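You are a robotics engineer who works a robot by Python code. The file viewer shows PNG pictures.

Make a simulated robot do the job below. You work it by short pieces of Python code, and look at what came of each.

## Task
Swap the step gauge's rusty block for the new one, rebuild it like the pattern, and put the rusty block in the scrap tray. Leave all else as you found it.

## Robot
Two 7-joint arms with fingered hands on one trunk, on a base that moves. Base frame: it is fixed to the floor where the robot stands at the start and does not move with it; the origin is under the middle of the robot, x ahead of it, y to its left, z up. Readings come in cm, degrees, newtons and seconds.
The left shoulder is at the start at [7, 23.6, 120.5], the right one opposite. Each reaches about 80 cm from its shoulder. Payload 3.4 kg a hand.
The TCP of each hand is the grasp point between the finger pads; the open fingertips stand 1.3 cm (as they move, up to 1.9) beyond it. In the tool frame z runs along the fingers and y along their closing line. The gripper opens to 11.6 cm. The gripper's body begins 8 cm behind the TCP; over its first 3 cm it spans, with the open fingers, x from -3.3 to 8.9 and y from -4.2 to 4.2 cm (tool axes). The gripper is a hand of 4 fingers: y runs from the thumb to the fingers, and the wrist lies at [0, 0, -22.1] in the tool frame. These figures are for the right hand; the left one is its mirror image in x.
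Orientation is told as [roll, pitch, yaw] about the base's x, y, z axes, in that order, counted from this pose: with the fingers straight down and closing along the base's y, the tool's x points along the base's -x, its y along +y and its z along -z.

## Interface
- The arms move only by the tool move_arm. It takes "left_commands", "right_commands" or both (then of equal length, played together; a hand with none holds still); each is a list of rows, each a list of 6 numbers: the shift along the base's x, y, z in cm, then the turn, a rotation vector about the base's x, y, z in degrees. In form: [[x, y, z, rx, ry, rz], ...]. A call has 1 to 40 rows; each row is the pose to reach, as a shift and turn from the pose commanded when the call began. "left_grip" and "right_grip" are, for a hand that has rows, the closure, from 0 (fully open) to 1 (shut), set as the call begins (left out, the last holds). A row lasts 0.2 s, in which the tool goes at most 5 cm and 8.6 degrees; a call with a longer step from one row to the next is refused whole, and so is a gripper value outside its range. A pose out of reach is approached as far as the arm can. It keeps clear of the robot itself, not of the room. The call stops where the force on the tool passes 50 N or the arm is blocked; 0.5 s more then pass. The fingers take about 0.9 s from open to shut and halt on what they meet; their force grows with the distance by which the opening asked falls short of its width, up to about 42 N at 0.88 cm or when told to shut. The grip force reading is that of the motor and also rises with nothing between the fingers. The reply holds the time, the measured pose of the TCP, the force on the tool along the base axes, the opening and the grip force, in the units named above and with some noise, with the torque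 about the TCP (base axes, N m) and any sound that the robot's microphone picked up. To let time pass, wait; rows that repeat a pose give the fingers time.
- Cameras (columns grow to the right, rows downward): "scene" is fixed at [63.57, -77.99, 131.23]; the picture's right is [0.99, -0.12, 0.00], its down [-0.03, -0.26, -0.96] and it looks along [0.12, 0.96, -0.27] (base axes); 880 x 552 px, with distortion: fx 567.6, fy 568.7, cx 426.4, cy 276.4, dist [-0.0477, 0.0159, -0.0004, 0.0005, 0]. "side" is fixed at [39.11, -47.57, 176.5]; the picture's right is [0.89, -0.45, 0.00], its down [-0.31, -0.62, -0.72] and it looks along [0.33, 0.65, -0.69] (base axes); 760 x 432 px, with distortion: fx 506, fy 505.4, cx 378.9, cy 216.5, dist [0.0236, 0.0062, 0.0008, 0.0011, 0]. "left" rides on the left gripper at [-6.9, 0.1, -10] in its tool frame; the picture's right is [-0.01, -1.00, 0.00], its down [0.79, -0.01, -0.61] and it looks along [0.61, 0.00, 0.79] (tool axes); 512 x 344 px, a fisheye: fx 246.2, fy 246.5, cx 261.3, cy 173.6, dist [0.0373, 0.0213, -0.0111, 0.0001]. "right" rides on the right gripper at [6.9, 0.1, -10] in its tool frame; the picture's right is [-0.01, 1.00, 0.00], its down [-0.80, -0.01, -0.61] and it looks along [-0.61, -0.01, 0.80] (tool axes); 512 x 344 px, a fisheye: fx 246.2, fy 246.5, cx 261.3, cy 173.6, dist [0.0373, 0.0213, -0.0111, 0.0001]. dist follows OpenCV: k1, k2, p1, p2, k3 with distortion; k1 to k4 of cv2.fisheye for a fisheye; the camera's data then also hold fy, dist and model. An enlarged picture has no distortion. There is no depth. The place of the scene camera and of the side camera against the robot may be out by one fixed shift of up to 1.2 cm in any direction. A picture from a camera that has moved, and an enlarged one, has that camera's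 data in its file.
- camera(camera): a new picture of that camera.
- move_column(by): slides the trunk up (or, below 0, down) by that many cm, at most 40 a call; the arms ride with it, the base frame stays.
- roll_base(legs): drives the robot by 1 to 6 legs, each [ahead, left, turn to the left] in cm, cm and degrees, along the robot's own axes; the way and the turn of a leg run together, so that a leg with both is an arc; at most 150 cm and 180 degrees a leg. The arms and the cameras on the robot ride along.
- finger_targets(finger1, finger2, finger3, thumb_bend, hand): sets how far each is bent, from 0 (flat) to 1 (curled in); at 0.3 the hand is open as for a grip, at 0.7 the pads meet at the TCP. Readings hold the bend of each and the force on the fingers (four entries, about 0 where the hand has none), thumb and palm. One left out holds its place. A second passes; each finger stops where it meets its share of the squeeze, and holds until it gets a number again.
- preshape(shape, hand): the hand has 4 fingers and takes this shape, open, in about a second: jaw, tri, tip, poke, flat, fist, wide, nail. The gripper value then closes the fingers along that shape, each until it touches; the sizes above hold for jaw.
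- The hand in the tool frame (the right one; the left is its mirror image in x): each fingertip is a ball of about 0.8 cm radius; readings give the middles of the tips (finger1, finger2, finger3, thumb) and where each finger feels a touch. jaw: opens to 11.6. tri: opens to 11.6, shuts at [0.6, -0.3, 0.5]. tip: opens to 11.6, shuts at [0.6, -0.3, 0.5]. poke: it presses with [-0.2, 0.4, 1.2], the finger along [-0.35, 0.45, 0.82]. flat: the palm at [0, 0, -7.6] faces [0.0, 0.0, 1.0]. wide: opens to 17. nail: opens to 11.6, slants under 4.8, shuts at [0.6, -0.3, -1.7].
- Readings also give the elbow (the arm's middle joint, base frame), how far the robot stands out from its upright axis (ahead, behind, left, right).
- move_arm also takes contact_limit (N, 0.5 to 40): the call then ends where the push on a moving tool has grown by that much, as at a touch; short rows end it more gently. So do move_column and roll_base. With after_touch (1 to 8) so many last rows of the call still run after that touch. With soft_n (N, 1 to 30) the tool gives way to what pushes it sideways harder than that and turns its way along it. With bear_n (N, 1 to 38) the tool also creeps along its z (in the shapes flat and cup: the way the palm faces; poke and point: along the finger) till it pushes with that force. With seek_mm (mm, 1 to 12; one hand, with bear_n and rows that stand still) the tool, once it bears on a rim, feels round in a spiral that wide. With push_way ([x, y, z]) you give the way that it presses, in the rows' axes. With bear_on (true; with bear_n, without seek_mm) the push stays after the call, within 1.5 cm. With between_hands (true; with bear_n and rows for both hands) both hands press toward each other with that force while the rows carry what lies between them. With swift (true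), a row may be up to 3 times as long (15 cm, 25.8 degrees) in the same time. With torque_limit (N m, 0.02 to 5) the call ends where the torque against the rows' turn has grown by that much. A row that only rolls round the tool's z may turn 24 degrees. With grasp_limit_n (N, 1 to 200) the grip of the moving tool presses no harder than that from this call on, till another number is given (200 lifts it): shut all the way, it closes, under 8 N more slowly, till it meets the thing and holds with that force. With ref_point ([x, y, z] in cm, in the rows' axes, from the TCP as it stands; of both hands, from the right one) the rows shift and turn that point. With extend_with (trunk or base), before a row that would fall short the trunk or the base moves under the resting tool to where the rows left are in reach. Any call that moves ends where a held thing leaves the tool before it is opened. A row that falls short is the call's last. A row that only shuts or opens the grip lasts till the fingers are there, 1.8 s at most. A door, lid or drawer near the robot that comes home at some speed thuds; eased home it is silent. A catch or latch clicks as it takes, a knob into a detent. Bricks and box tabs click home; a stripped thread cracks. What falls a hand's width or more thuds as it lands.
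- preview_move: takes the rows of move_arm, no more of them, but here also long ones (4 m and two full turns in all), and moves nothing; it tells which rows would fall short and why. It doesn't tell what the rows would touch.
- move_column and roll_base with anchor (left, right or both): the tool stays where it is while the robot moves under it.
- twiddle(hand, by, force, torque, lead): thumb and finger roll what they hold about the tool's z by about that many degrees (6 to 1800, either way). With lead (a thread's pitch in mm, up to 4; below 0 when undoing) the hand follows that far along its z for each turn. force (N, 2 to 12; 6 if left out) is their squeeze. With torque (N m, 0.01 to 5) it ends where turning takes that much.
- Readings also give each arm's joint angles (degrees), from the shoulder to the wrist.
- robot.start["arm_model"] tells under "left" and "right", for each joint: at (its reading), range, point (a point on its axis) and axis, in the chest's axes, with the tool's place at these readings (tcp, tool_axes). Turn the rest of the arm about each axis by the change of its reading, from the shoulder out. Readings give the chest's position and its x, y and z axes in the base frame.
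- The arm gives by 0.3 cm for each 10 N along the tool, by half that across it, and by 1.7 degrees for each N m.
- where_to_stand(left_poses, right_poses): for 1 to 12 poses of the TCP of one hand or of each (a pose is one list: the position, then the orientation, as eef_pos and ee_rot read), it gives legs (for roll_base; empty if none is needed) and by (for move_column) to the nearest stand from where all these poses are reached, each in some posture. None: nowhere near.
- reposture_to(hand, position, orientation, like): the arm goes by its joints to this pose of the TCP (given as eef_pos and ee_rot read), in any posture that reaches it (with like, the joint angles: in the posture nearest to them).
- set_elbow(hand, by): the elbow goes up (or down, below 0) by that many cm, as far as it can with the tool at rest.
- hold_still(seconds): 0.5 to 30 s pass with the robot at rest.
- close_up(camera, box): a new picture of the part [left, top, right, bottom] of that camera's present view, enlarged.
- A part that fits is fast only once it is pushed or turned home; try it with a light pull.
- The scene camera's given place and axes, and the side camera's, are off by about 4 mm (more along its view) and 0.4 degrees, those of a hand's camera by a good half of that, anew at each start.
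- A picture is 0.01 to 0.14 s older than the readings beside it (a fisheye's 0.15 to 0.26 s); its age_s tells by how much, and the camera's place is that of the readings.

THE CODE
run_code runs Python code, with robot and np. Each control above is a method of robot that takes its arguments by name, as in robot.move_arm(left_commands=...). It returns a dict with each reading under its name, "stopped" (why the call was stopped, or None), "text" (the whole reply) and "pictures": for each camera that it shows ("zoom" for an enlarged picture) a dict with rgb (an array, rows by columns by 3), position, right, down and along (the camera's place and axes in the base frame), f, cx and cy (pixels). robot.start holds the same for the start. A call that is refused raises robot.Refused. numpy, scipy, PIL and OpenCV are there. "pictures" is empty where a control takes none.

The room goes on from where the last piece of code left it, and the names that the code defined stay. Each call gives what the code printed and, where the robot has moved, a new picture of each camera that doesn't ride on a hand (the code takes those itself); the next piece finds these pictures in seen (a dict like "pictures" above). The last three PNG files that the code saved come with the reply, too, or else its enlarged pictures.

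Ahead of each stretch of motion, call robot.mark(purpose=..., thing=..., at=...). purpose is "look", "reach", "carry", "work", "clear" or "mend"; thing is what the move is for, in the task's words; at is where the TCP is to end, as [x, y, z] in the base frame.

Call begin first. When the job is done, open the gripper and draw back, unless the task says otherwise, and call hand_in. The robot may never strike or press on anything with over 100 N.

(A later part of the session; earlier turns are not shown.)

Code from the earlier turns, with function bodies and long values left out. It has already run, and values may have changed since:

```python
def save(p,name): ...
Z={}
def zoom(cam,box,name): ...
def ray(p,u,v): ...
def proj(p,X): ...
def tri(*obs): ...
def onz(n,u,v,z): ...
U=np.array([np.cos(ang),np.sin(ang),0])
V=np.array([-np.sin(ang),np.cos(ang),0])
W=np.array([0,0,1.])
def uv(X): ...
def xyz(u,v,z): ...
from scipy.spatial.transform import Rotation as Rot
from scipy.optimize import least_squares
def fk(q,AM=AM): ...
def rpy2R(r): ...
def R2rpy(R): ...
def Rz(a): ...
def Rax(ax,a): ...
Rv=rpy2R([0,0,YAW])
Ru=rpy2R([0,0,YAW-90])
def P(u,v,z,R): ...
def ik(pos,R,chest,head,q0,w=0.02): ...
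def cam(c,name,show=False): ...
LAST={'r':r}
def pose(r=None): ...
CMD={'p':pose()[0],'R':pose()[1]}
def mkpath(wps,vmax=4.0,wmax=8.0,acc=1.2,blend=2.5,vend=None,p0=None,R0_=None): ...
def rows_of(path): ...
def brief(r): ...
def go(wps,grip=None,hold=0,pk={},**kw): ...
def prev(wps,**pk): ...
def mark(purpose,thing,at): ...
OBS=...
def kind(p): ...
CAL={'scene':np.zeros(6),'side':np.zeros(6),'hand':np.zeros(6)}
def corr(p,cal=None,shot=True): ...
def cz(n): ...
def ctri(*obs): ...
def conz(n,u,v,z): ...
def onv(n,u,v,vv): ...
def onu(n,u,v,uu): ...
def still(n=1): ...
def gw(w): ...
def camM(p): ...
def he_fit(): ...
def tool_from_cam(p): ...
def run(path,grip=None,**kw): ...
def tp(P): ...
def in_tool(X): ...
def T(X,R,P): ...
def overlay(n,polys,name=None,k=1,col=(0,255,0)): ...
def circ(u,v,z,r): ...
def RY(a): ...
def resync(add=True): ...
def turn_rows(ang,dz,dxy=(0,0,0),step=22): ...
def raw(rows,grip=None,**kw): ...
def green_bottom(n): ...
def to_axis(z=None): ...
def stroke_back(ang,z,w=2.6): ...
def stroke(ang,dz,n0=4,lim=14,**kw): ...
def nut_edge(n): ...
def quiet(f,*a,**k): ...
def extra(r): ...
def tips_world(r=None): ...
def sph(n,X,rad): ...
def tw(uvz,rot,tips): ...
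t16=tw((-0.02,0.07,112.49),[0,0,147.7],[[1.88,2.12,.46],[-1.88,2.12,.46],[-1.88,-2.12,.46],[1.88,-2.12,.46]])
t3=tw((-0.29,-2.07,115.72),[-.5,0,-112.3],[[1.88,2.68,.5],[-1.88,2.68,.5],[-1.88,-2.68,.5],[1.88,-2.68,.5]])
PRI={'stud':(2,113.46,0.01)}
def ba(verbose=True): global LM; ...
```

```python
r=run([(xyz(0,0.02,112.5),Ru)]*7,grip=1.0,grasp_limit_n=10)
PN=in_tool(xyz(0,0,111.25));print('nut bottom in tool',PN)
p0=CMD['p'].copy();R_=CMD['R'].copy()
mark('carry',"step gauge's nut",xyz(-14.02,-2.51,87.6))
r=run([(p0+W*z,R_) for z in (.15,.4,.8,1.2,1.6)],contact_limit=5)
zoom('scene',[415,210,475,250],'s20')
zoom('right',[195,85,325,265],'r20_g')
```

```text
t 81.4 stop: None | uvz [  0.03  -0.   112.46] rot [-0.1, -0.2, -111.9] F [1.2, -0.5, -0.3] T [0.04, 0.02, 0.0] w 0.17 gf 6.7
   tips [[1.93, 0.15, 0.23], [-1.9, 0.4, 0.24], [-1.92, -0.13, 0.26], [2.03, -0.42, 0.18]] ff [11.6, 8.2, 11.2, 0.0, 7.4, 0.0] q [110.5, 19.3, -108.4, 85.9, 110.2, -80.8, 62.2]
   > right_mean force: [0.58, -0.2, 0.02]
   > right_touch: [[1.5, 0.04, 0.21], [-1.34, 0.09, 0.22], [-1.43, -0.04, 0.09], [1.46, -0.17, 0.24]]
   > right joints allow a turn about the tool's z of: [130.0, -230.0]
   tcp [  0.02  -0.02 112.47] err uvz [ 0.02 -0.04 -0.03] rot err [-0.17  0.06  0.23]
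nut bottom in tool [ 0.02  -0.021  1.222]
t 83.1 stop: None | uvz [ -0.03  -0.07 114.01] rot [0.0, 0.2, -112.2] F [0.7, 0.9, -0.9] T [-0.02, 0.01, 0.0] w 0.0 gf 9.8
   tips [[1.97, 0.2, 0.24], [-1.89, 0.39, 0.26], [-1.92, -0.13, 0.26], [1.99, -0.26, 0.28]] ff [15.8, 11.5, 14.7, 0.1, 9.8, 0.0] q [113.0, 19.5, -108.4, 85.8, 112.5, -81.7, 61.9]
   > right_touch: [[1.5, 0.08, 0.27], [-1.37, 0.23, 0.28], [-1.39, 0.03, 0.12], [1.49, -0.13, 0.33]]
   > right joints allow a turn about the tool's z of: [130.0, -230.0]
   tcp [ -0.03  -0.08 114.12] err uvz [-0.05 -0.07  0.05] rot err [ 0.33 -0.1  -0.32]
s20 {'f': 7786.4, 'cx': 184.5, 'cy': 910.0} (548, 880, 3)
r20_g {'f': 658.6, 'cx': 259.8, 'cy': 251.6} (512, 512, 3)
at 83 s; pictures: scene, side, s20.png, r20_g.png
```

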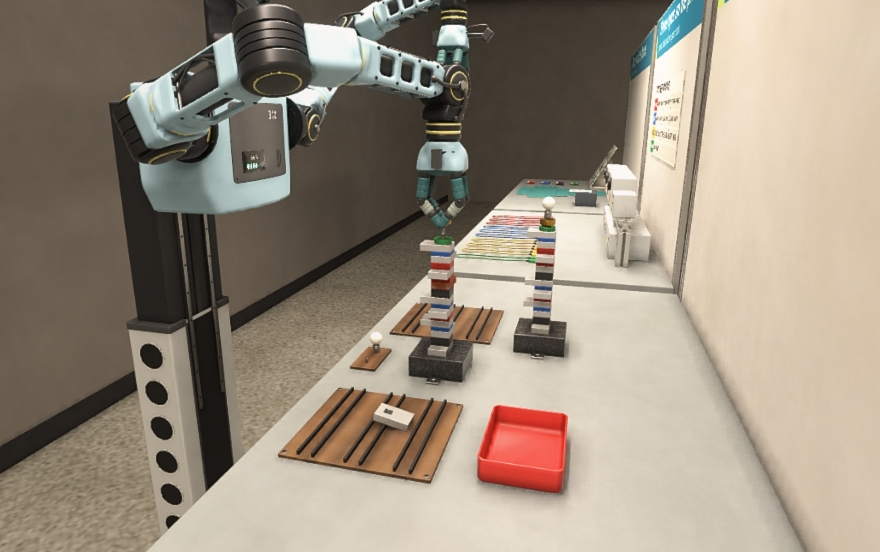

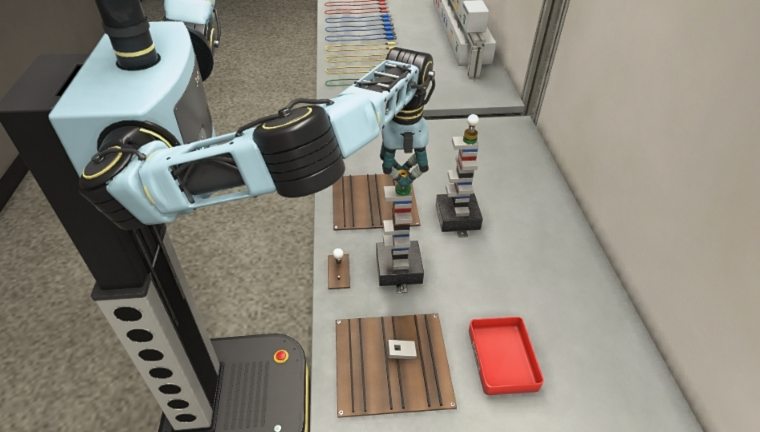

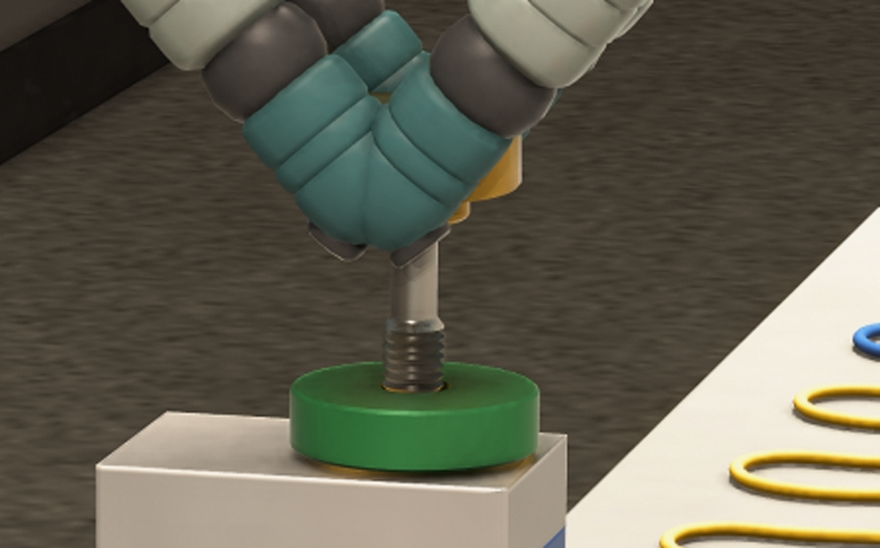

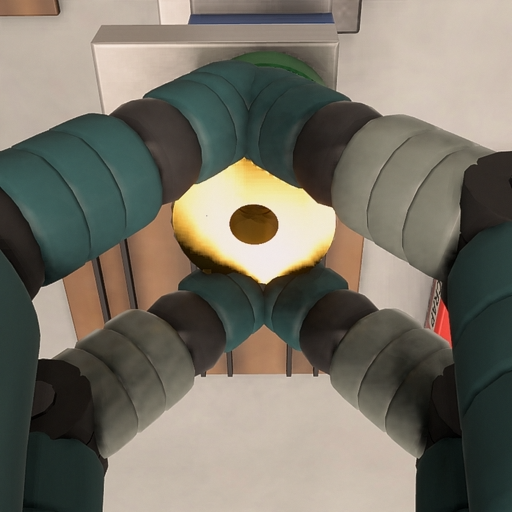

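```python
R_=CMD['R'].copy();n0=CMD['p']+R_@PN
wps=[(T(n0+W*1.2,Ru,PN),Ru,1.2),(T(n0+W*3.5,Ru,PN),Ru),(T(xyz(-13,-2.5,114.5),Ru,PN),Ru),(T(xyz(-14.02,-2.51,93),Ru,PN),Ru),(T(xyz(-14.02,-2.51,88.1),Ru,PN),Ru,2.0)]
r=go(wps,pk=dict(blend=5),hold=1)
print(tp(PN))
zoom('right',[195,85,325,265],'r21_g')
zoom('scene',[345,325,405,375],'s21')
zoom('side',[310,245,374,295],'d21')
c=tp(PN)
for n in ['r21_g','s21','d21']: overlay(n,[circ(c[0],c[1],c[2]+1.4,1.5),circ(c[0],c[1],c[2]+1.4,.43),circ(c[0],c[1],c[2]+.4,1.5),circ(c[0],c[1],c[2],.8),circ(-14.02,-2.51,87.3,.25)],k=2 if n[0]=='r' else 1)
```

```text
t 86.8 stop: None | uvz [-13.89  -2.37  89.12] rot [0.0, 0.1, -112.2] F [0.3, -0.6, -0.2] T [0.02, 0.01, 0.0] w 0.0 gf 10.2
   tips [[1.93, 0.4, 0.4], [-1.91, 0.62, 0.4], [-1.9, -0.13, 0.32], [1.99, -0.43, 0.3]] ff [0.1, 0.0, 0.0, 0.0, 0.0, 0.0] q [92.7, 21.1, -128.7, 110.4, 77.5, -53.8, 93.3]
   > right joints allow a turn about the tool's z of: [80.0, -260.0]
   tcp [-13.89  -2.36  89.18] err uvz [ 0.11  0.18 -0.14] rot err [ 0.12 -0.02 -0.15]
[-13.91  -2.33  87.96]
r21_g {'f': 658.6, 'cx': 259.8, 'cy': 251.6} (512, 512, 3)
s21 {'f': 6205.2, 'cx': 1003.3, 'cy': -530.7} (548, 880, 3)
d21 {'f': 4396.9, 'cx': 700.6, 'cy': -248.1} (434, 760, 3)
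at 87 s; pictures: scene, side, r21_g_o.png, s21_o.png, d21_o.png
```

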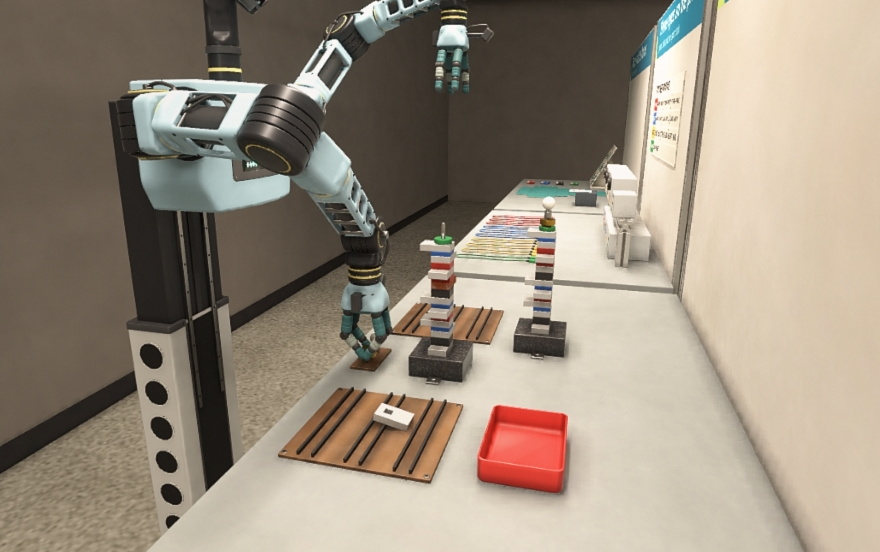

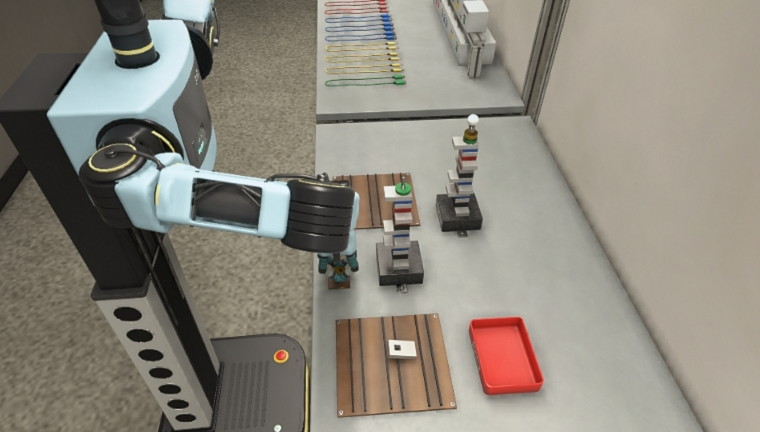

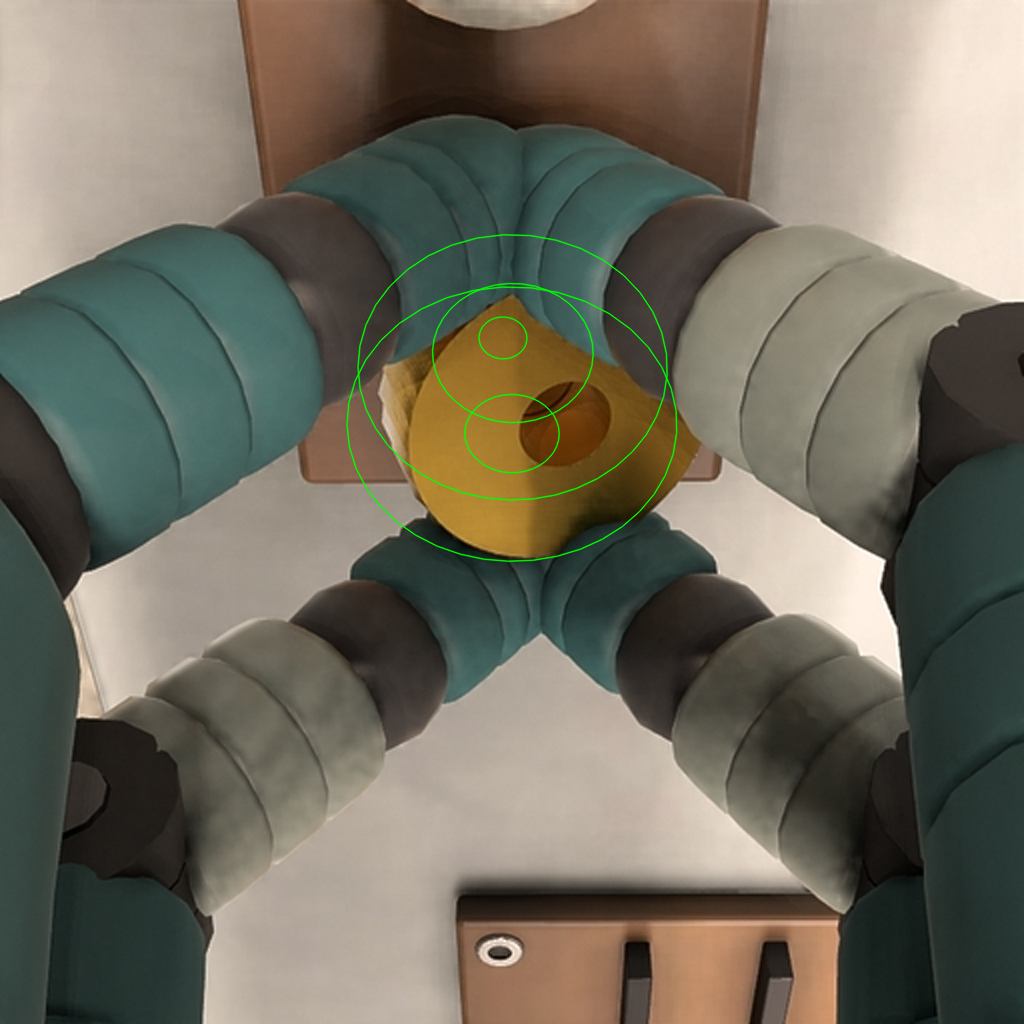

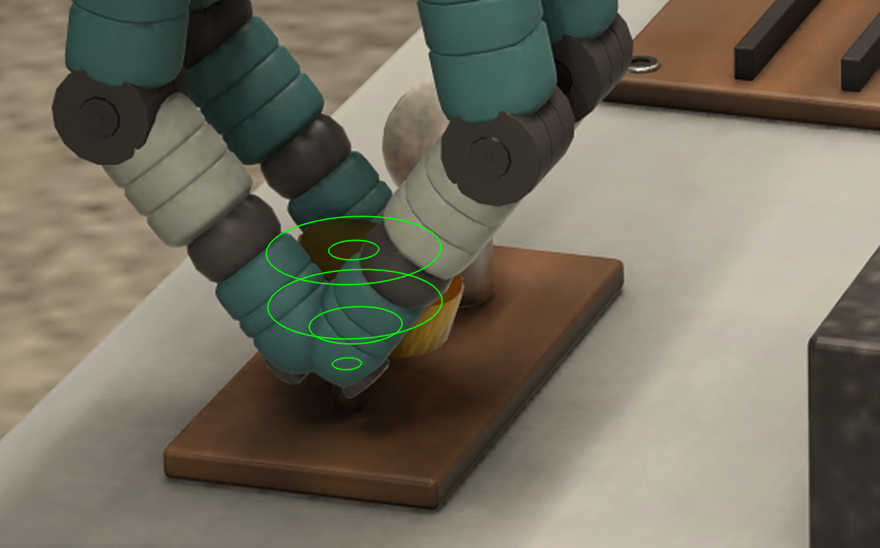

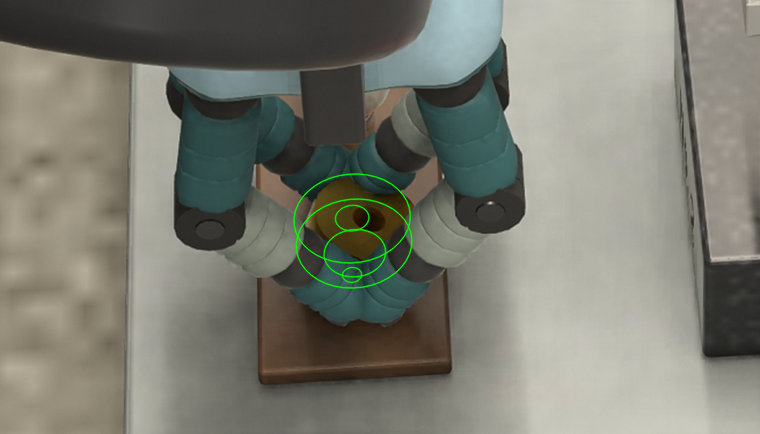

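```python
zoom('scene',[345,340,390,372],'s22')
zoom('side',[318,255,360,290],'d22')
zoom('right',[220,115,310,205],'r22')
print(ctri(('r21_g',283,212),('d21',368,216)))
print(LAST['r']['text'])
```

```text
s22 {'f': 8456.4, 'cx': 1319.9, 'cy': -912.0} (548, 880, 3)
d22 {'f': 6274.1, 'cx': 874.1, 'cy': -478.0} (434, 760, 3)
r22 {'f': 1364.3, 'cx': 234.4, 'cy': 334.5} (512, 512, 3)
(array([-13.45,  -2.27,  89.31]), [0.04, 0.04])
t: 86.8
left_eef_pos: [86.69, 60.38, 138.12]
left_ee_rot: [-0.1, 0.1, -21.3]
left_force: [0.4, -0.3, -0.9]
left_wrist_torque: [0.01, 0.02, 0.02]
left_grip_width: 11.59
left_finger_force: 0.0
left_shape: jaw
left_bend: [0.3, 0.3, 0.3, 0.3]
left_finger forces: [0.0, 0.1, 0.0, 0.1, 0.1, 0.0]
left_fingertips: [[-1.85, 6.53, 0.52], [1.88, 6.67, 0.45], [1.88, -6.6, 0.59], [-1.87, -6.54, 0.53]]
left_joint angles: [-10.8, 136.9, 28.7, 81.4, 135.3, -105.3, 104.7]
left_elbow: [61.69, 75.96, 150.54]
right_eef_pos: [64.76, 22.63, 89.12]
right_ee_rot: [0.0, 0.1, -112.2]
right_force: [0.3, -0.6, -0.2]
right_wrist_torque: [0.02, 0.01, 0.0]
right_grip_width: 0.0
right_finger_force: 10.2
right_shape: tip
right_bend: [0.72, 0.71, 0.73, 0.72]
right_finger forces: [0.1, 0.0, 0.0, 0.0, 0.0, 0.0]
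right_fingertips: [[1.93, 0.4, 0.4], [-1.91, 0.62, 0.4], [-1.9, -0.13, 0.32], [1.99, -0.43, 0.3]]
right_joint angles: [92.7, 21.1, -128.7, 110.4, 77.5, -53.8, 93.3]
right_elbow: [53.99, 0.72, 129.52]
right joints allow a turn about the tool's z of: [80.0, -260.0]
trunk travel left (down, up): [-80.7, 13.3]
robot x, y, heading: [34.24, 41.67, -21.4]
stands out: [51.6, 26.3, 48.8, 38.2]
chest position: [34.7, 41.99, 130.29]
chest axes: [[0.9309, -0.3653, -0.0024], [0.3653, 0.9309, -0.0009], [0.0026, -0.0001, 1.0]]
at 87 s; pictures: s22.png, d22.png, r22.png
```

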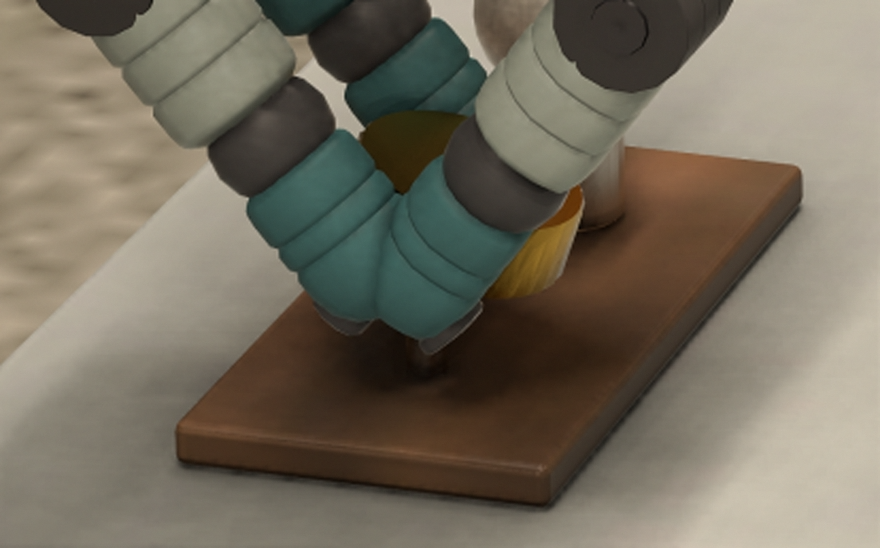

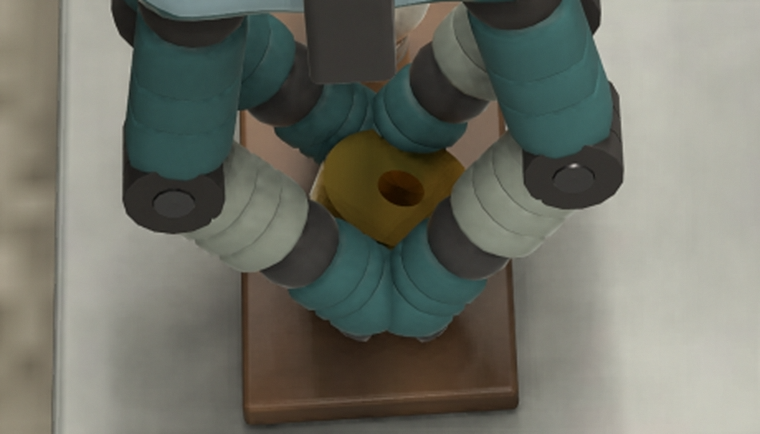

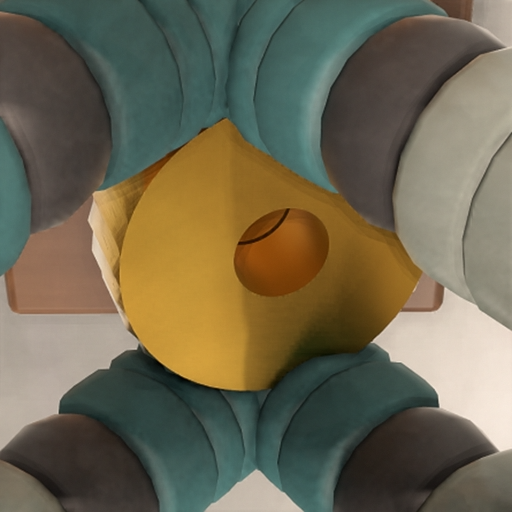

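```python
def fit_disc(data,c0):
    # data: (pic, height below top along axis, radius, [pixels])
    ts=np.linspace(0,2*np.pi,720)
    def frame(x):
        Rr=Rot.from_rotvec(U*x[3]+V*x[4],degrees=True).as_matrix();return xyz(*x[:3]),Rr
    def f(x):
        c,Rr=frame(x);res=[]
        for n,h,rad,px in data:
            C=c+(Rr@(np.outer(U,np.cos(ts))*rad+np.outer(V,np.sin(ts))*rad-np.outer(W,np.ones_like(ts))*h)).T
            q=proj(cz(n),C)
            for p_ in px:
                d=q-np.array(p_);i=np.argmin((d**2).sum(1));tn=q[(i+1)%719]-q[i-1];tn/=np.linalg.norm(tn)
                res.append(d[i][0]*tn[1]-d[i][1]*tn[0])
        return np.array(res)
    s=least_squares(f,c0,loss='soft_l1',f_scale=2,x_scale=[.1,.1,.1,3,3]);print(s.x,np.abs(s.fun).mean(),np.abs(s.fun).max());return frame(s.x)
c,Rr=fit_disc([('r22',0,.43,[(235,258),(281,208),(329,245),(272,297),(250,222),(318,218),(315,277),(245,287)]),
('r22',0,1.5,[(120,280),(130,225),(170,160),(222,122),(140,350),(190,383),(240,390),(420,280),(390,325)]),
('d22',0,.43,[(378,183),(424,193),(397,170),(405,207)]),('d22',0,1.5,[(325,180),(340,150),(372,131),(335,215),(462,167)]),
('s22',0,1.5,[(360,135),(380,116),(420,111),(460,115),(583,200),(570,222)]),('s22',1.0,1.5,[(560,275),(520,296)])],[-13.45,-2.27,89.3,0,16])
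nb=c-Rr@W*1.4;print('bottom',uv(nb))
```

```text
[-13.408  -2.374  89.175  -2.697  18.33 ] 2.237816807710383 5.651173239653099
bottom [-13.85  -2.44  87.85]
at 87 s; pictures: none, as the robot has not moved
```

```python
PN=in_tool(nb);AN=CMD['R'].T@Rr
R_=Rax(V,-16)@CMD['R']
mark('mend',"step gauge's nut",T(xyz(-14.02,-2.51,86.4),R_,PN))
path=[(T(nb+(xyz(-14.02,-2.51,87.65)-nb)*s,Rax(V,-16*s)@CMD['R'],PN),Rax(V,-16*s)@CMD['R']) for s in (.3,.75,1,1)]
r=run(path)
print(tp(PN))
zoom('scene',[345,340,390,372],'s23')
zoom('side',[318,255,360,290],'d23')
zoom('right',[220,115,310,205],'r23')
def disc_ov(c,Rr):
    ts=np.linspace(0,2*np.pi,60)
    return [c+(Rr@(np.outer(U,np.cos(ts))*rad+np.outer(V,np.sin(ts))*rad-np.outer(W,np.ones_like(ts))*h)).T for h,rad in [(0,.43),(0,1.5),(1,1.5),(1.4,.8)]]
Rr2=CMD['R']@AN;c2=CMD['p']+CMD['R']@PN+Rr2@W*1.4
for n in ['s23','d23','r23']: overlay(n,disc_ov(c2,Rr2)+[circ(-14.02,-2.51,87.3,.25)])
```

```text
t 88.1 stop: None | uvz [-14.5   -2.47  88.87] rot [15.8, 0.1, -112.4] F [0.7, 0.3, -0.1] T [0.02, -0.04, 0.03] w 0.0 gf 9.6
   tips [[1.93, 0.4, 0.4], [-1.91, 0.62, 0.4], [-1.9, -0.13, 0.32], [1.99, -0.43, 0.3]] ff [0.1, 0.0, 0.0, 0.1, 0.1, 0.0] q [89.2, 21.2, -129.8, 121.0, 48.8, -63.0, 116.7]
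   > right joints allow a turn about the tool's z of: [150.0, -300.0]
   tcp [-14.59  -2.41  88.9 ] err uvz [-0.16  0.01 -0.02] rot err [-0.06  0.18 -0.14]
[-14.19  -2.5   87.63]
s23 {'f': 8456.4, 'cx': 1319.9, 'cy': -912.0} (548, 880, 3)
d23 {'f': 6274.1, 'cx': 874.1, 'cy': -478.0} (434, 760, 3)
r23 {'f': 1364.3, 'cx': 234.4, 'cy': 334.5} (512, 512, 3)
at 88 s; pictures: scene, side, s23_o.png, d23_o.png, r23_o.png
```

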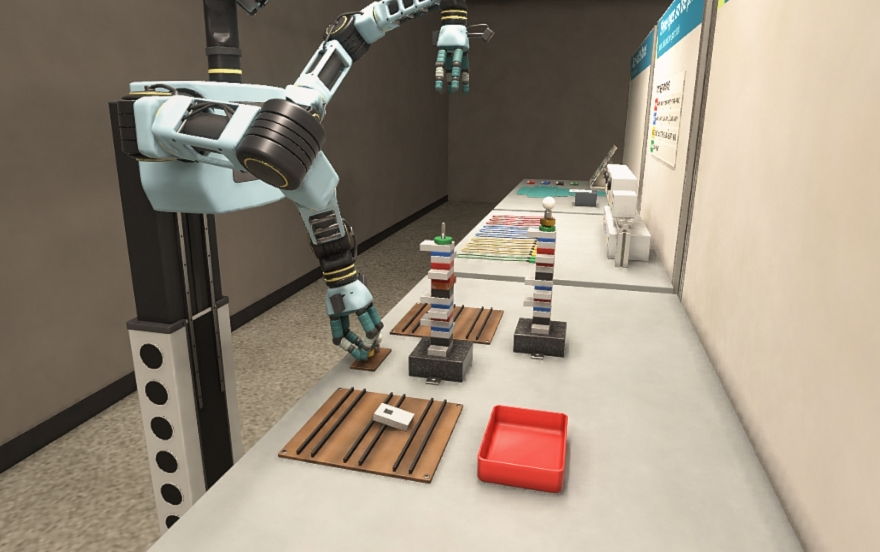

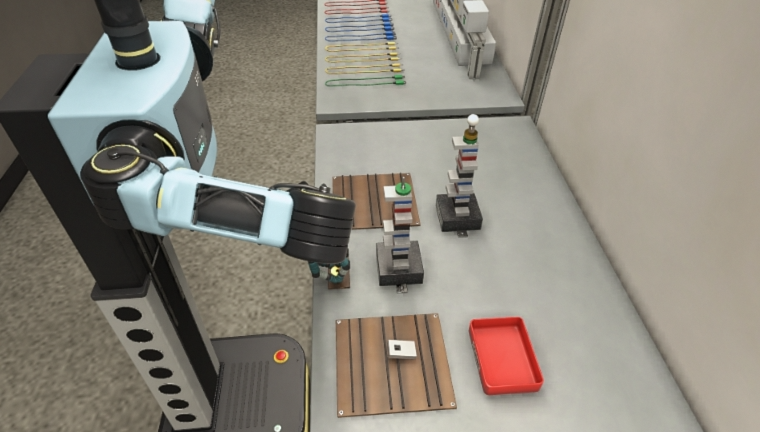

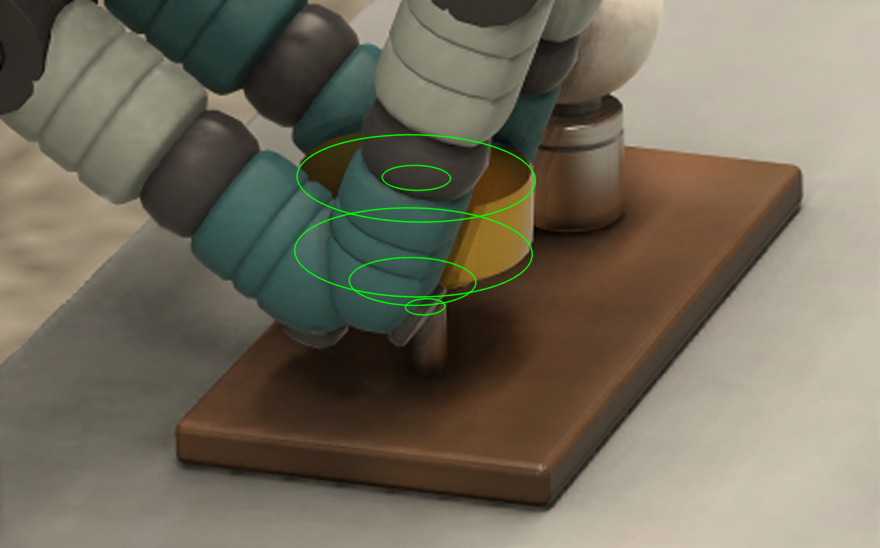

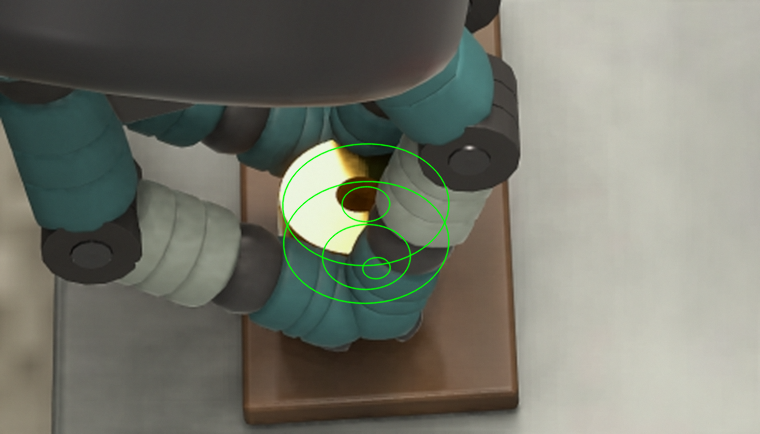

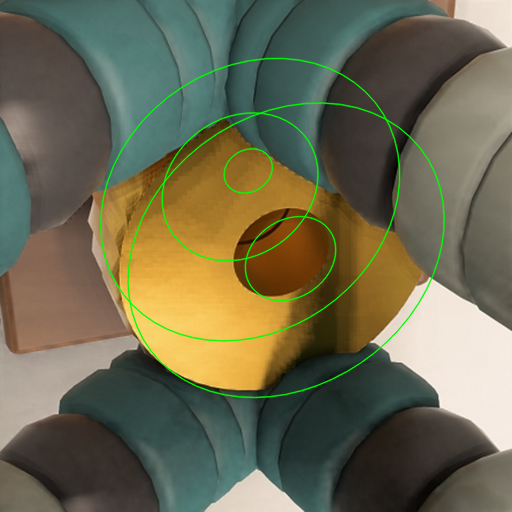

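```python
print(ctri(('r23',282,252),('d23',358,195)))
PN=in_tool(xyz(-14.27,-2.42,87.70));R_=CMD['R'].copy()
mark('carry',"step gauge's nut",T(xyz(-14.02,-2.51,86.4),R_,PN))
r=run([(T(xyz(-14.02,-2.51,z),R_,PN),R_) for z in (87.6,87.45,87.25,87.0,86.75,86.55,86.4,86.25)],contact_limit=2.5)
print(tp(PN))
zoom('scene',[345,340,390,372],'s24')
zoom('right',[220,115,310,205],'r24')
```

```text
(array([-14.24,  -2.29,  89.11]), [0.01, 0.01])
t 90.2 stop: stopped in row 8 (right hand): the force on the tool changed by as much as was asked; the commanded pose now lies on the row's line, as far along as the tool got | uvz [-14.24  -2.58  87.95] rot [15.8, 0.2, -112.4] F [-0.1, 0.0, -0.6] T [-0.02, 0.03, 0.0] w 0.0 gf 10.3
   tips [[1.91, 0.45, 0.5], [-1.91, 0.62, 0.4], [-1.9, -0.13, 0.32], [1.99, -0.43, 0.3]] ff [0.0, 0.0, 0.0, 0.1, 0.0, 0.1] q [85.7, 23.0, -128.0, 119.6, 47.0, -64.2, 114.4]
   > right joints allow a turn about the tool's z of: [150.0, -300.0]
   > stopped in row 8 (right hand): the force on the tool changed by as much as was asked; the commanded pose now lies on the row's line, as far along as the tool got
   tcp [-14.3   -2.57  87.91] err uvz [ 0.04 -0.07  0.46] rot err [ 0.03  0.04 -0.05]
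[-13.98  -2.58  86.71]
s24 {'f': 8456.4, 'cx': 1319.9, 'cy': -912.0} (548, 880, 3)
r24 {'f': 1364.3, 'cx': 234.4, 'cy': 334.5} (512, 512, 3)
at 90 s; pictures: scene, side, s24.png, r24.png
```

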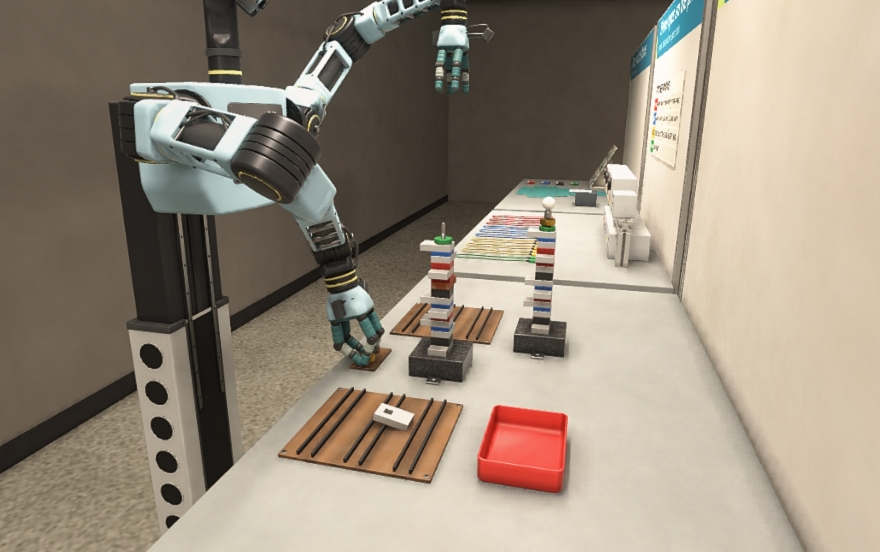

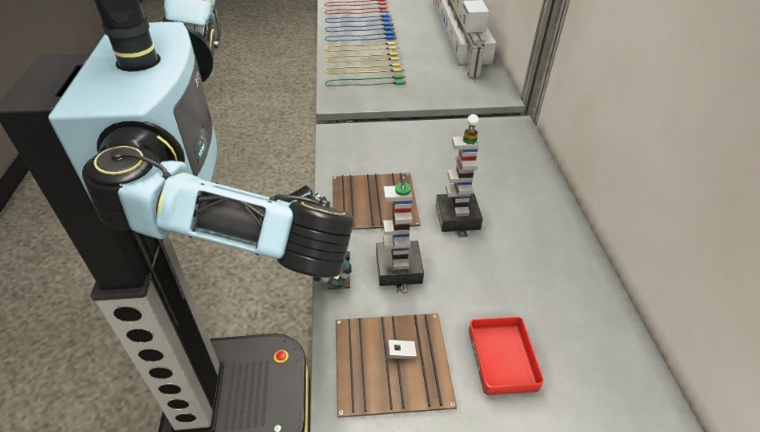

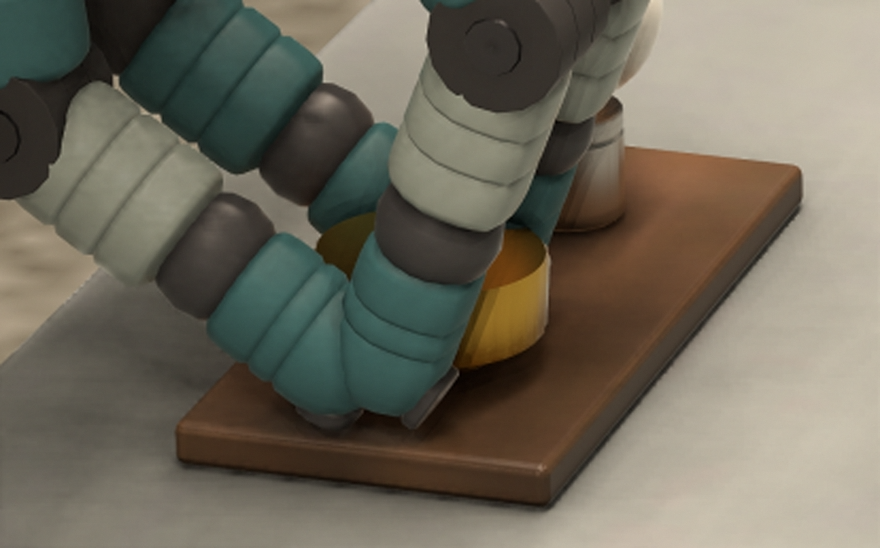

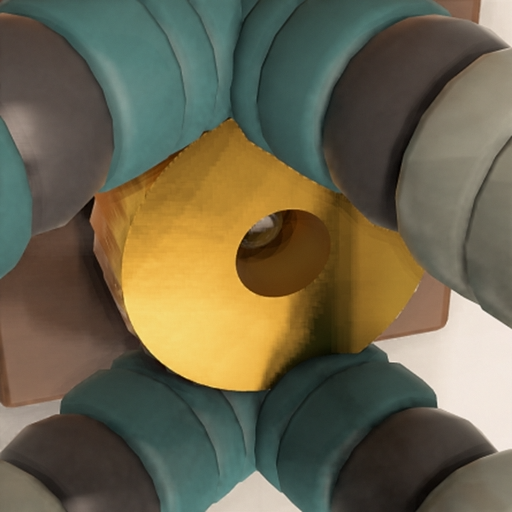

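```python
p0=CMD['p'].copy();R_=CMD['R'].copy()
mark('clear',"step gauge's nut",p0+W*2.5)
r=run([(p0+W*z,R_) for z in (0.25,0.7,1.6,2.6)],grip=gw(1.5))
zoom('scene',[345,335,400,372],'s25')
wps=[(xyz(-14.5,-2.6,96),Rax(V,-10)@Ru),(xyz(-14,-2,109),RY(-65)),(xyz(-8,0,118),RY(-25)),(xyz(-1.02,0,117),Rv),(xyz(-1.02,0,112),Rv,2.0)]
prev(wps,blend=4)
mark('reach',"step gauge's top block",xyz(-1.02,0,109.83))
r=go(wps,grip=gw(4.6),pk=dict(blend=4),hold=1)
zoom('right',[185,65,335,235],'r26')
zoom('scene',[385,130,500,260],'s26')
```

```text
t 91.7 stop: None | uvz [-14.22  -2.66  90.38] rot [15.8, 0.2, -112.4] F [0.3, 0.8, 0.2] T [0.01, -0.02, 0.0] w 1.46 gf 0.0
   tips [[1.92, 1.61, 0.56], [-1.83, 1.58, 0.47], [-1.94, -1.57, 0.51], [1.74, -1.61, 0.47]] ff [0.0, 0.0, 0.0, 0.0, 0.0, 0.0] q [88.8, 25.0, -126.1, 123.2, 50.0, -66.0, 113.1]
   > right joints allow a turn about the tool's z of: [150.0, -300.0]
   tcp [-14.28  -2.72  90.46] err uvz [ 0.02 -0.15 -0.05] rot err [0.01 0.02 0.03]
s25 {'f': 8378.5, 'cx': 1237.9, 'cy': -864.4} (548, 880, 3)
every row is in reach
right fingertips at the last pose, as now bent (base frame): [[76.4, 22.3, 111.5], [80.0, 20.9, 111.5], [78.8, 17.9, 111.5], [75.4, 19.3, 111.5]]
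t 95.8 stop: None | uvz [ -0.96   0.22 112.  ] rot [0.1, 0.1, -21.6] F [-0.1, -0.4, -0.3] T [0.01, 0.02, 0.0] w 4.51 gf 0.1
   tips [[1.87, 3.09, 0.51], [-1.89, 3.17, 0.44], [-1.87, -3.03, 0.47], [1.82, -3.08, 0.51]] ff [0.0, 0.0, 0.1, 0.0, 0.0, 0.0] q [102.5, 21.9, -98.0, 88.5, 101.8, -86.9, -24.3]
   > right joints allow a turn about the tool's z of: [200.0, -140.0]
   tcp [ -1.01   0.19 112.01] err uvz [0.01 0.19 0.01] rot err [0.16 0.13 0.45]
r26 {'f': 689.1, 'cx': 260.0, 'cy': 331.6} (512, 512, 3)
s26 {'f': 2389.2, 'cx': 371.8, 'cy': 617.1} (548, 880, 3)
at 96 s; pictures: scene, side, s25.png, r26.png, s26.png
```

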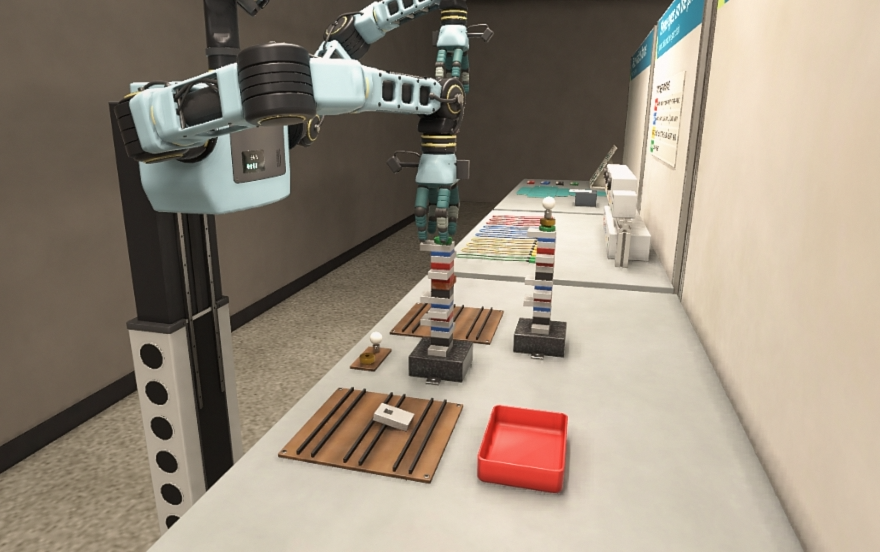

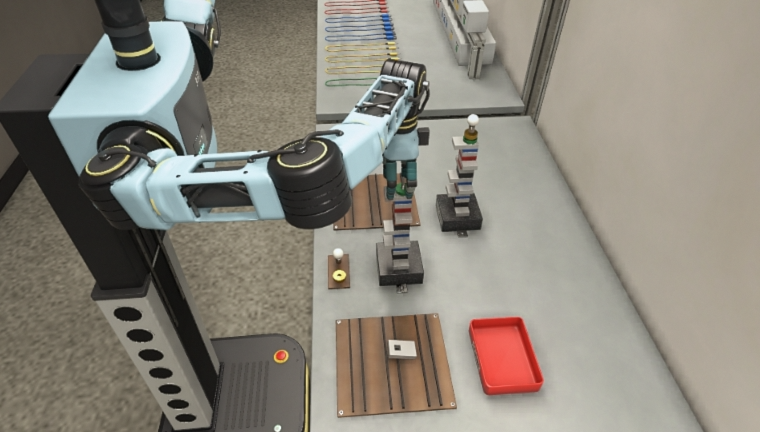

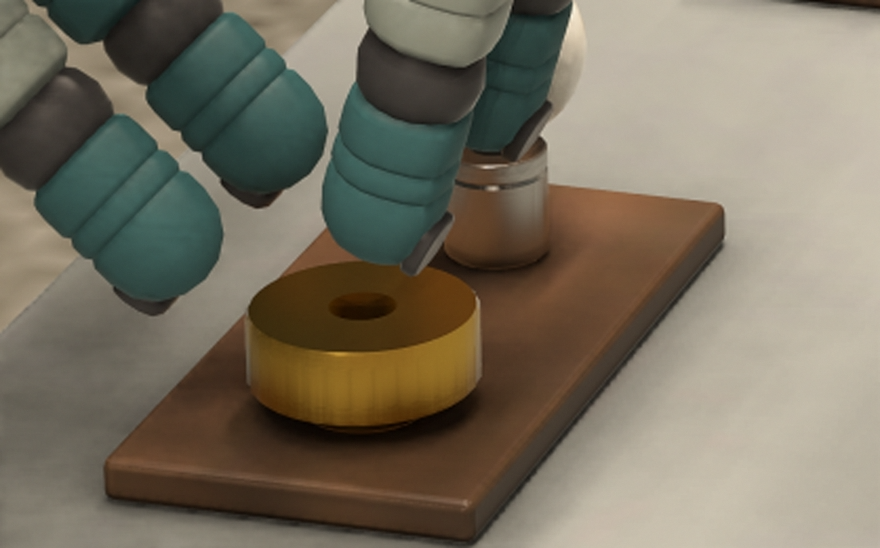

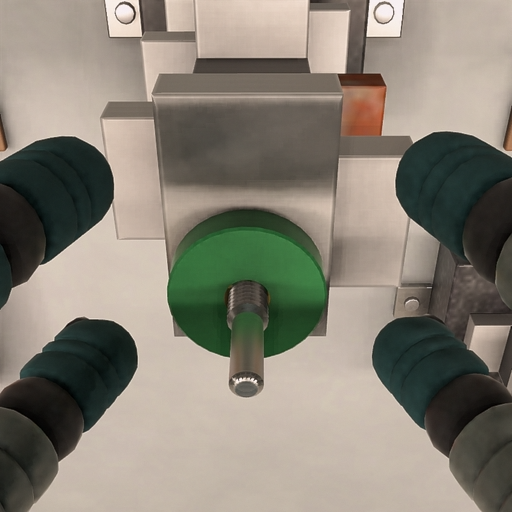

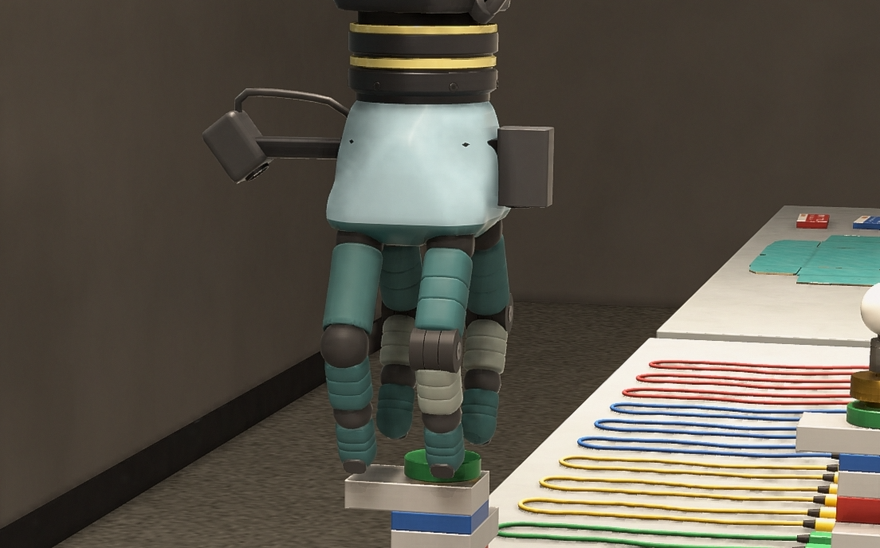

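```python
def hand_pt(n,a,b,y):
    o,d=ray(cz(n),a,b);o=in_tool(o);d=CMD['R'].T@d;return (o+d*(y-o[1])/d[1]).round(2)
for nm,a,b,y in [('box lo out',546,207,-.75),('box hi out',546,129,-.75),('box lo in',499,205,-.75),('cam lowest',238,183,-1.2),('cam inner',270,160,-1.2),('bracket under',300,159,0),('body near L',328,222,-3.5),('body near R',482,226,-3.5),('palm',410,244,0)]:
    print(nm,hand_pt('s26',a,b,y))
t=xyz(-1.02,0,109.83)
r=go([(t,Rv)],pk=dict(vmax=1.5),hold=1)
zoom('right',[185,65,335,235],'r27')
zoom('scene',[412,220,472,260],'s27')
```

```text
box lo out [-5.28 -0.75 -9.29]
box hi out [ -5.21  -0.75 -12.35]
box lo in [-3.37 -0.75 -9.31]
cam lowest [ 7.46 -1.2  -9.89]
cam inner [  6.09  -1.2  -10.86]
bracket under [  5.17   0.   -10.83]
body near L [ 2.98 -3.5  -8.71]
body near R [-3.28 -3.5  -8.78]
palm [ 0.48  0.   -7.52]
t 96.8 stop: None | uvz [ -0.99  -0.01 109.87] rot [0.2, 0.3, -22.2] F [-0.1, 0.1, -0.2] T [0.02, 0.02, 0.02] w 4.51 gf 0.2
   tips [[1.87, 3.09, 0.51], [-1.89, 3.17, 0.44], [-1.87, -3.03, 0.47], [1.82, -3.08, 0.51]] ff [0.0, 0.1, 0.1, 0.1, 0.0, 0.0] q [100.3, 22.3, -99.1, 89.2, 99.8, -84.9, -23.5]
   > right joints allow a turn about the tool's z of: [200.0, -140.0]
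   tcp [ -0.97  -0.01 109.89] err uvz [ 0.05 -0.01  0.06] rot err [ 0.2   0.26 -0.1 ]
r27 {'f': 689.1, 'cx': 260.0, 'cy': 331.6} (512, 512, 3)
s27 {'f': 7786.4, 'cx': 225.6, 'cy': 772.6} (548, 880, 3)
at 97 s; pictures: scene, side, r27.png, s27.png
```

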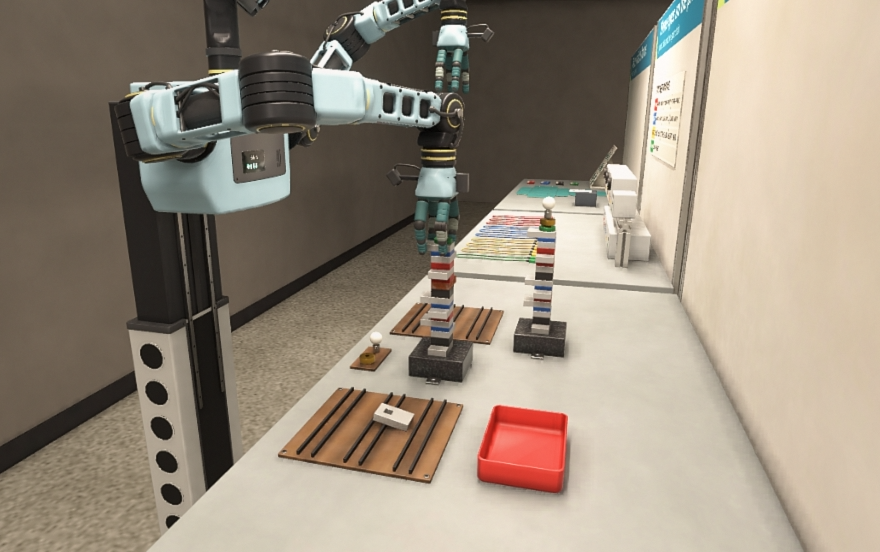

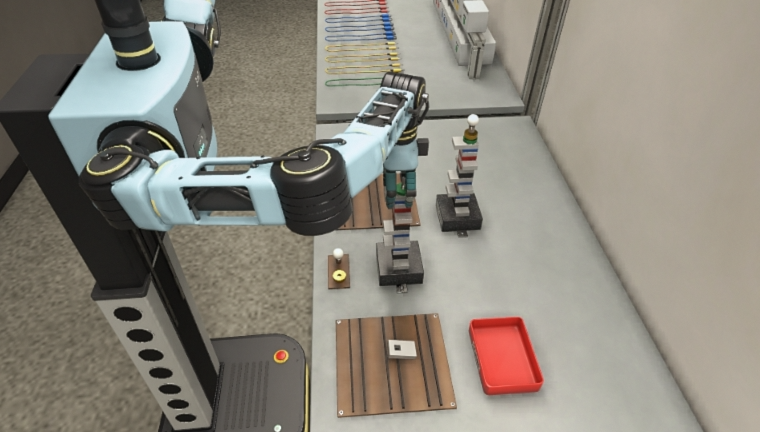

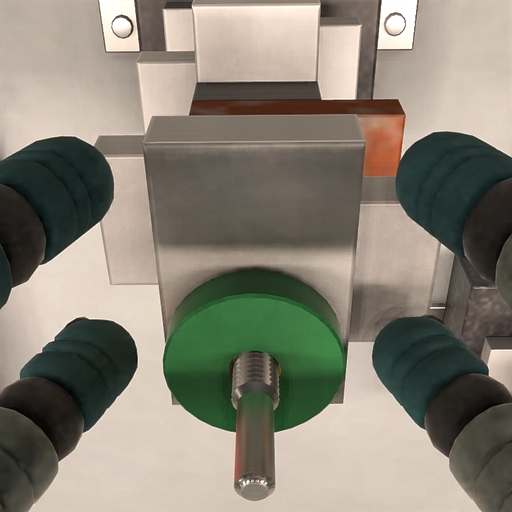

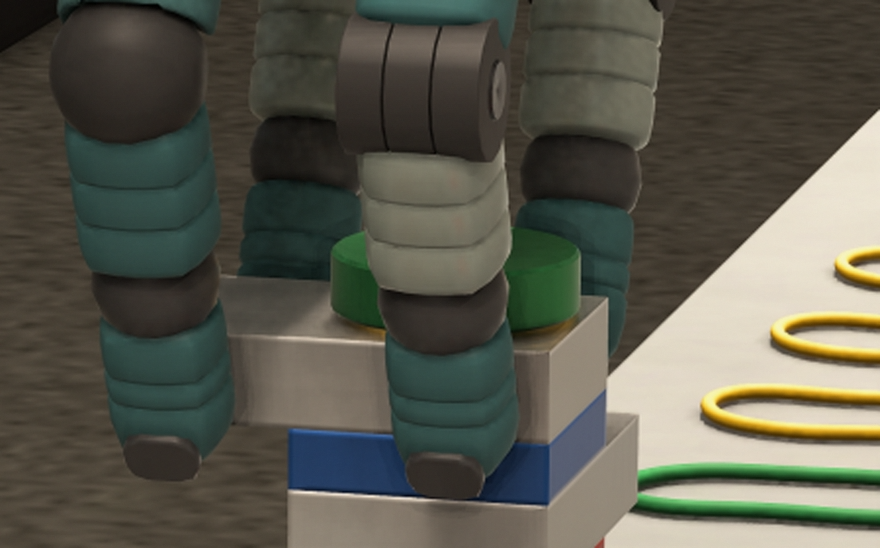

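```python
r=run(still(5),grip=1.0,grasp_limit_n=12)
zoom('right',[185,65,335,235],'r28')
PH=in_tool(xyz(0,0,108.67));print('hole bottom in tool',PH)
p0=CMD['p'].copy();R_=CMD['R'].copy()
mark('carry',"step gauge's top block",xyz(-11.2,-18,88.4))
r=run([(p0+W*z,R_) for z in (.15,.45,.9,1.4,1.9,2.4,2.9,3.4)],contact_limit=6)
zoom('right',[185,65,335,235],'r29')
zoom('scene',[412,205,477,255],'s29')
zoom('side',[370,160,440,215],'d29')
```

```text
t 98.3 stop: None | uvz [ -0.97  -0.02 109.82] rot [0.2, 0.2, -22.2] F [-0.2, 0.3, -0.3] T [0.0, -0.03, -0.06] w 2.81 gf 12.1
   tips [[1.99, 2.36, 0.5], [-1.89, 2.3, 0.47], [-1.88, -2.24, 0.39], [1.83, -2.1, 0.48]] ff [11.4, 11.2, 10.1, 0.1, 12.6, 0.1] q [100.3, 22.4, -99.1, 89.2, 99.7, -84.8, -23.5]
   > right_mean force: [0.01, -0.01, -0.22]
   > right_touch: [[1.93, 1.79, 0.41], [-1.85, 1.76, 0.51], [-1.93, -1.68, 0.44], [1.75, -1.59, 0.53]]
   > right joints allow a turn about the tool's z of: [200.0, -140.0]
   tcp [ -0.99  -0.07 109.82] err uvz [-0.02 -0.06 -0.07] rot err [-0.04 -0.08 -0.02]
r28 {'f': 689.1, 'cx': 260.0, 'cy': 331.6} (512, 512, 3)
hole bottom in tool [-0.996  0.067  1.149]
t 100.7 stop: stopped in row 8 (right hand): the force on the tool changed by as much as was asked; the commanded pose now lies on the row's line, as far along as the tool got | uvz [ -0.64  -0.15 113.12] rot [0.3, 0.0, -22.4] F [7.6, -2.0, 3.4] T [0.02, -0.06, -0.02] w 1.99 gf 12.1
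   tips [[1.96, 0.64, -0.09], [-1.86, 1.68, 0.31], [-1.91, -1.55, 0.19], [1.82, -0.85, 0.18]] ff [0.0, 9.9, 7.9, 0.0, 0.1, 0.0] q [102.6, 22.6, -96.5, 88.7, 101.6, -88.3, -23.9]
   > right_touch: [-, [-1.65, 1.28, 0.31], [-1.61, -1.03, 0.26], -]
   > right joints allow a turn about the tool's z of: [200.0, -140.0]
   > stopped in row 8 (right hand): the force on the tool changed by as much as was asked; the commanded pose now lies on the row's line, as far along as the tool got
   tcp [ -0.65  -0.13 113.03] err uvz [ 0.34 -0.07 -0.19] rot err [ 0.12 -0.15 -0.12]
r29 {'f': 689.1, 'cx': 260.0, 'cy': 331.6} (512, 512, 3)
s29 {'f': 6237.2, 'cx': 240.5, 'cy': 783.4} (548, 880, 3)
d29 {'f': 3994.2, 'cx': 173.8, 'cy': 446.2} (434, 760, 3)
at 103 s; pictures: scene, side, r29.png, s29.png, d29.png
```

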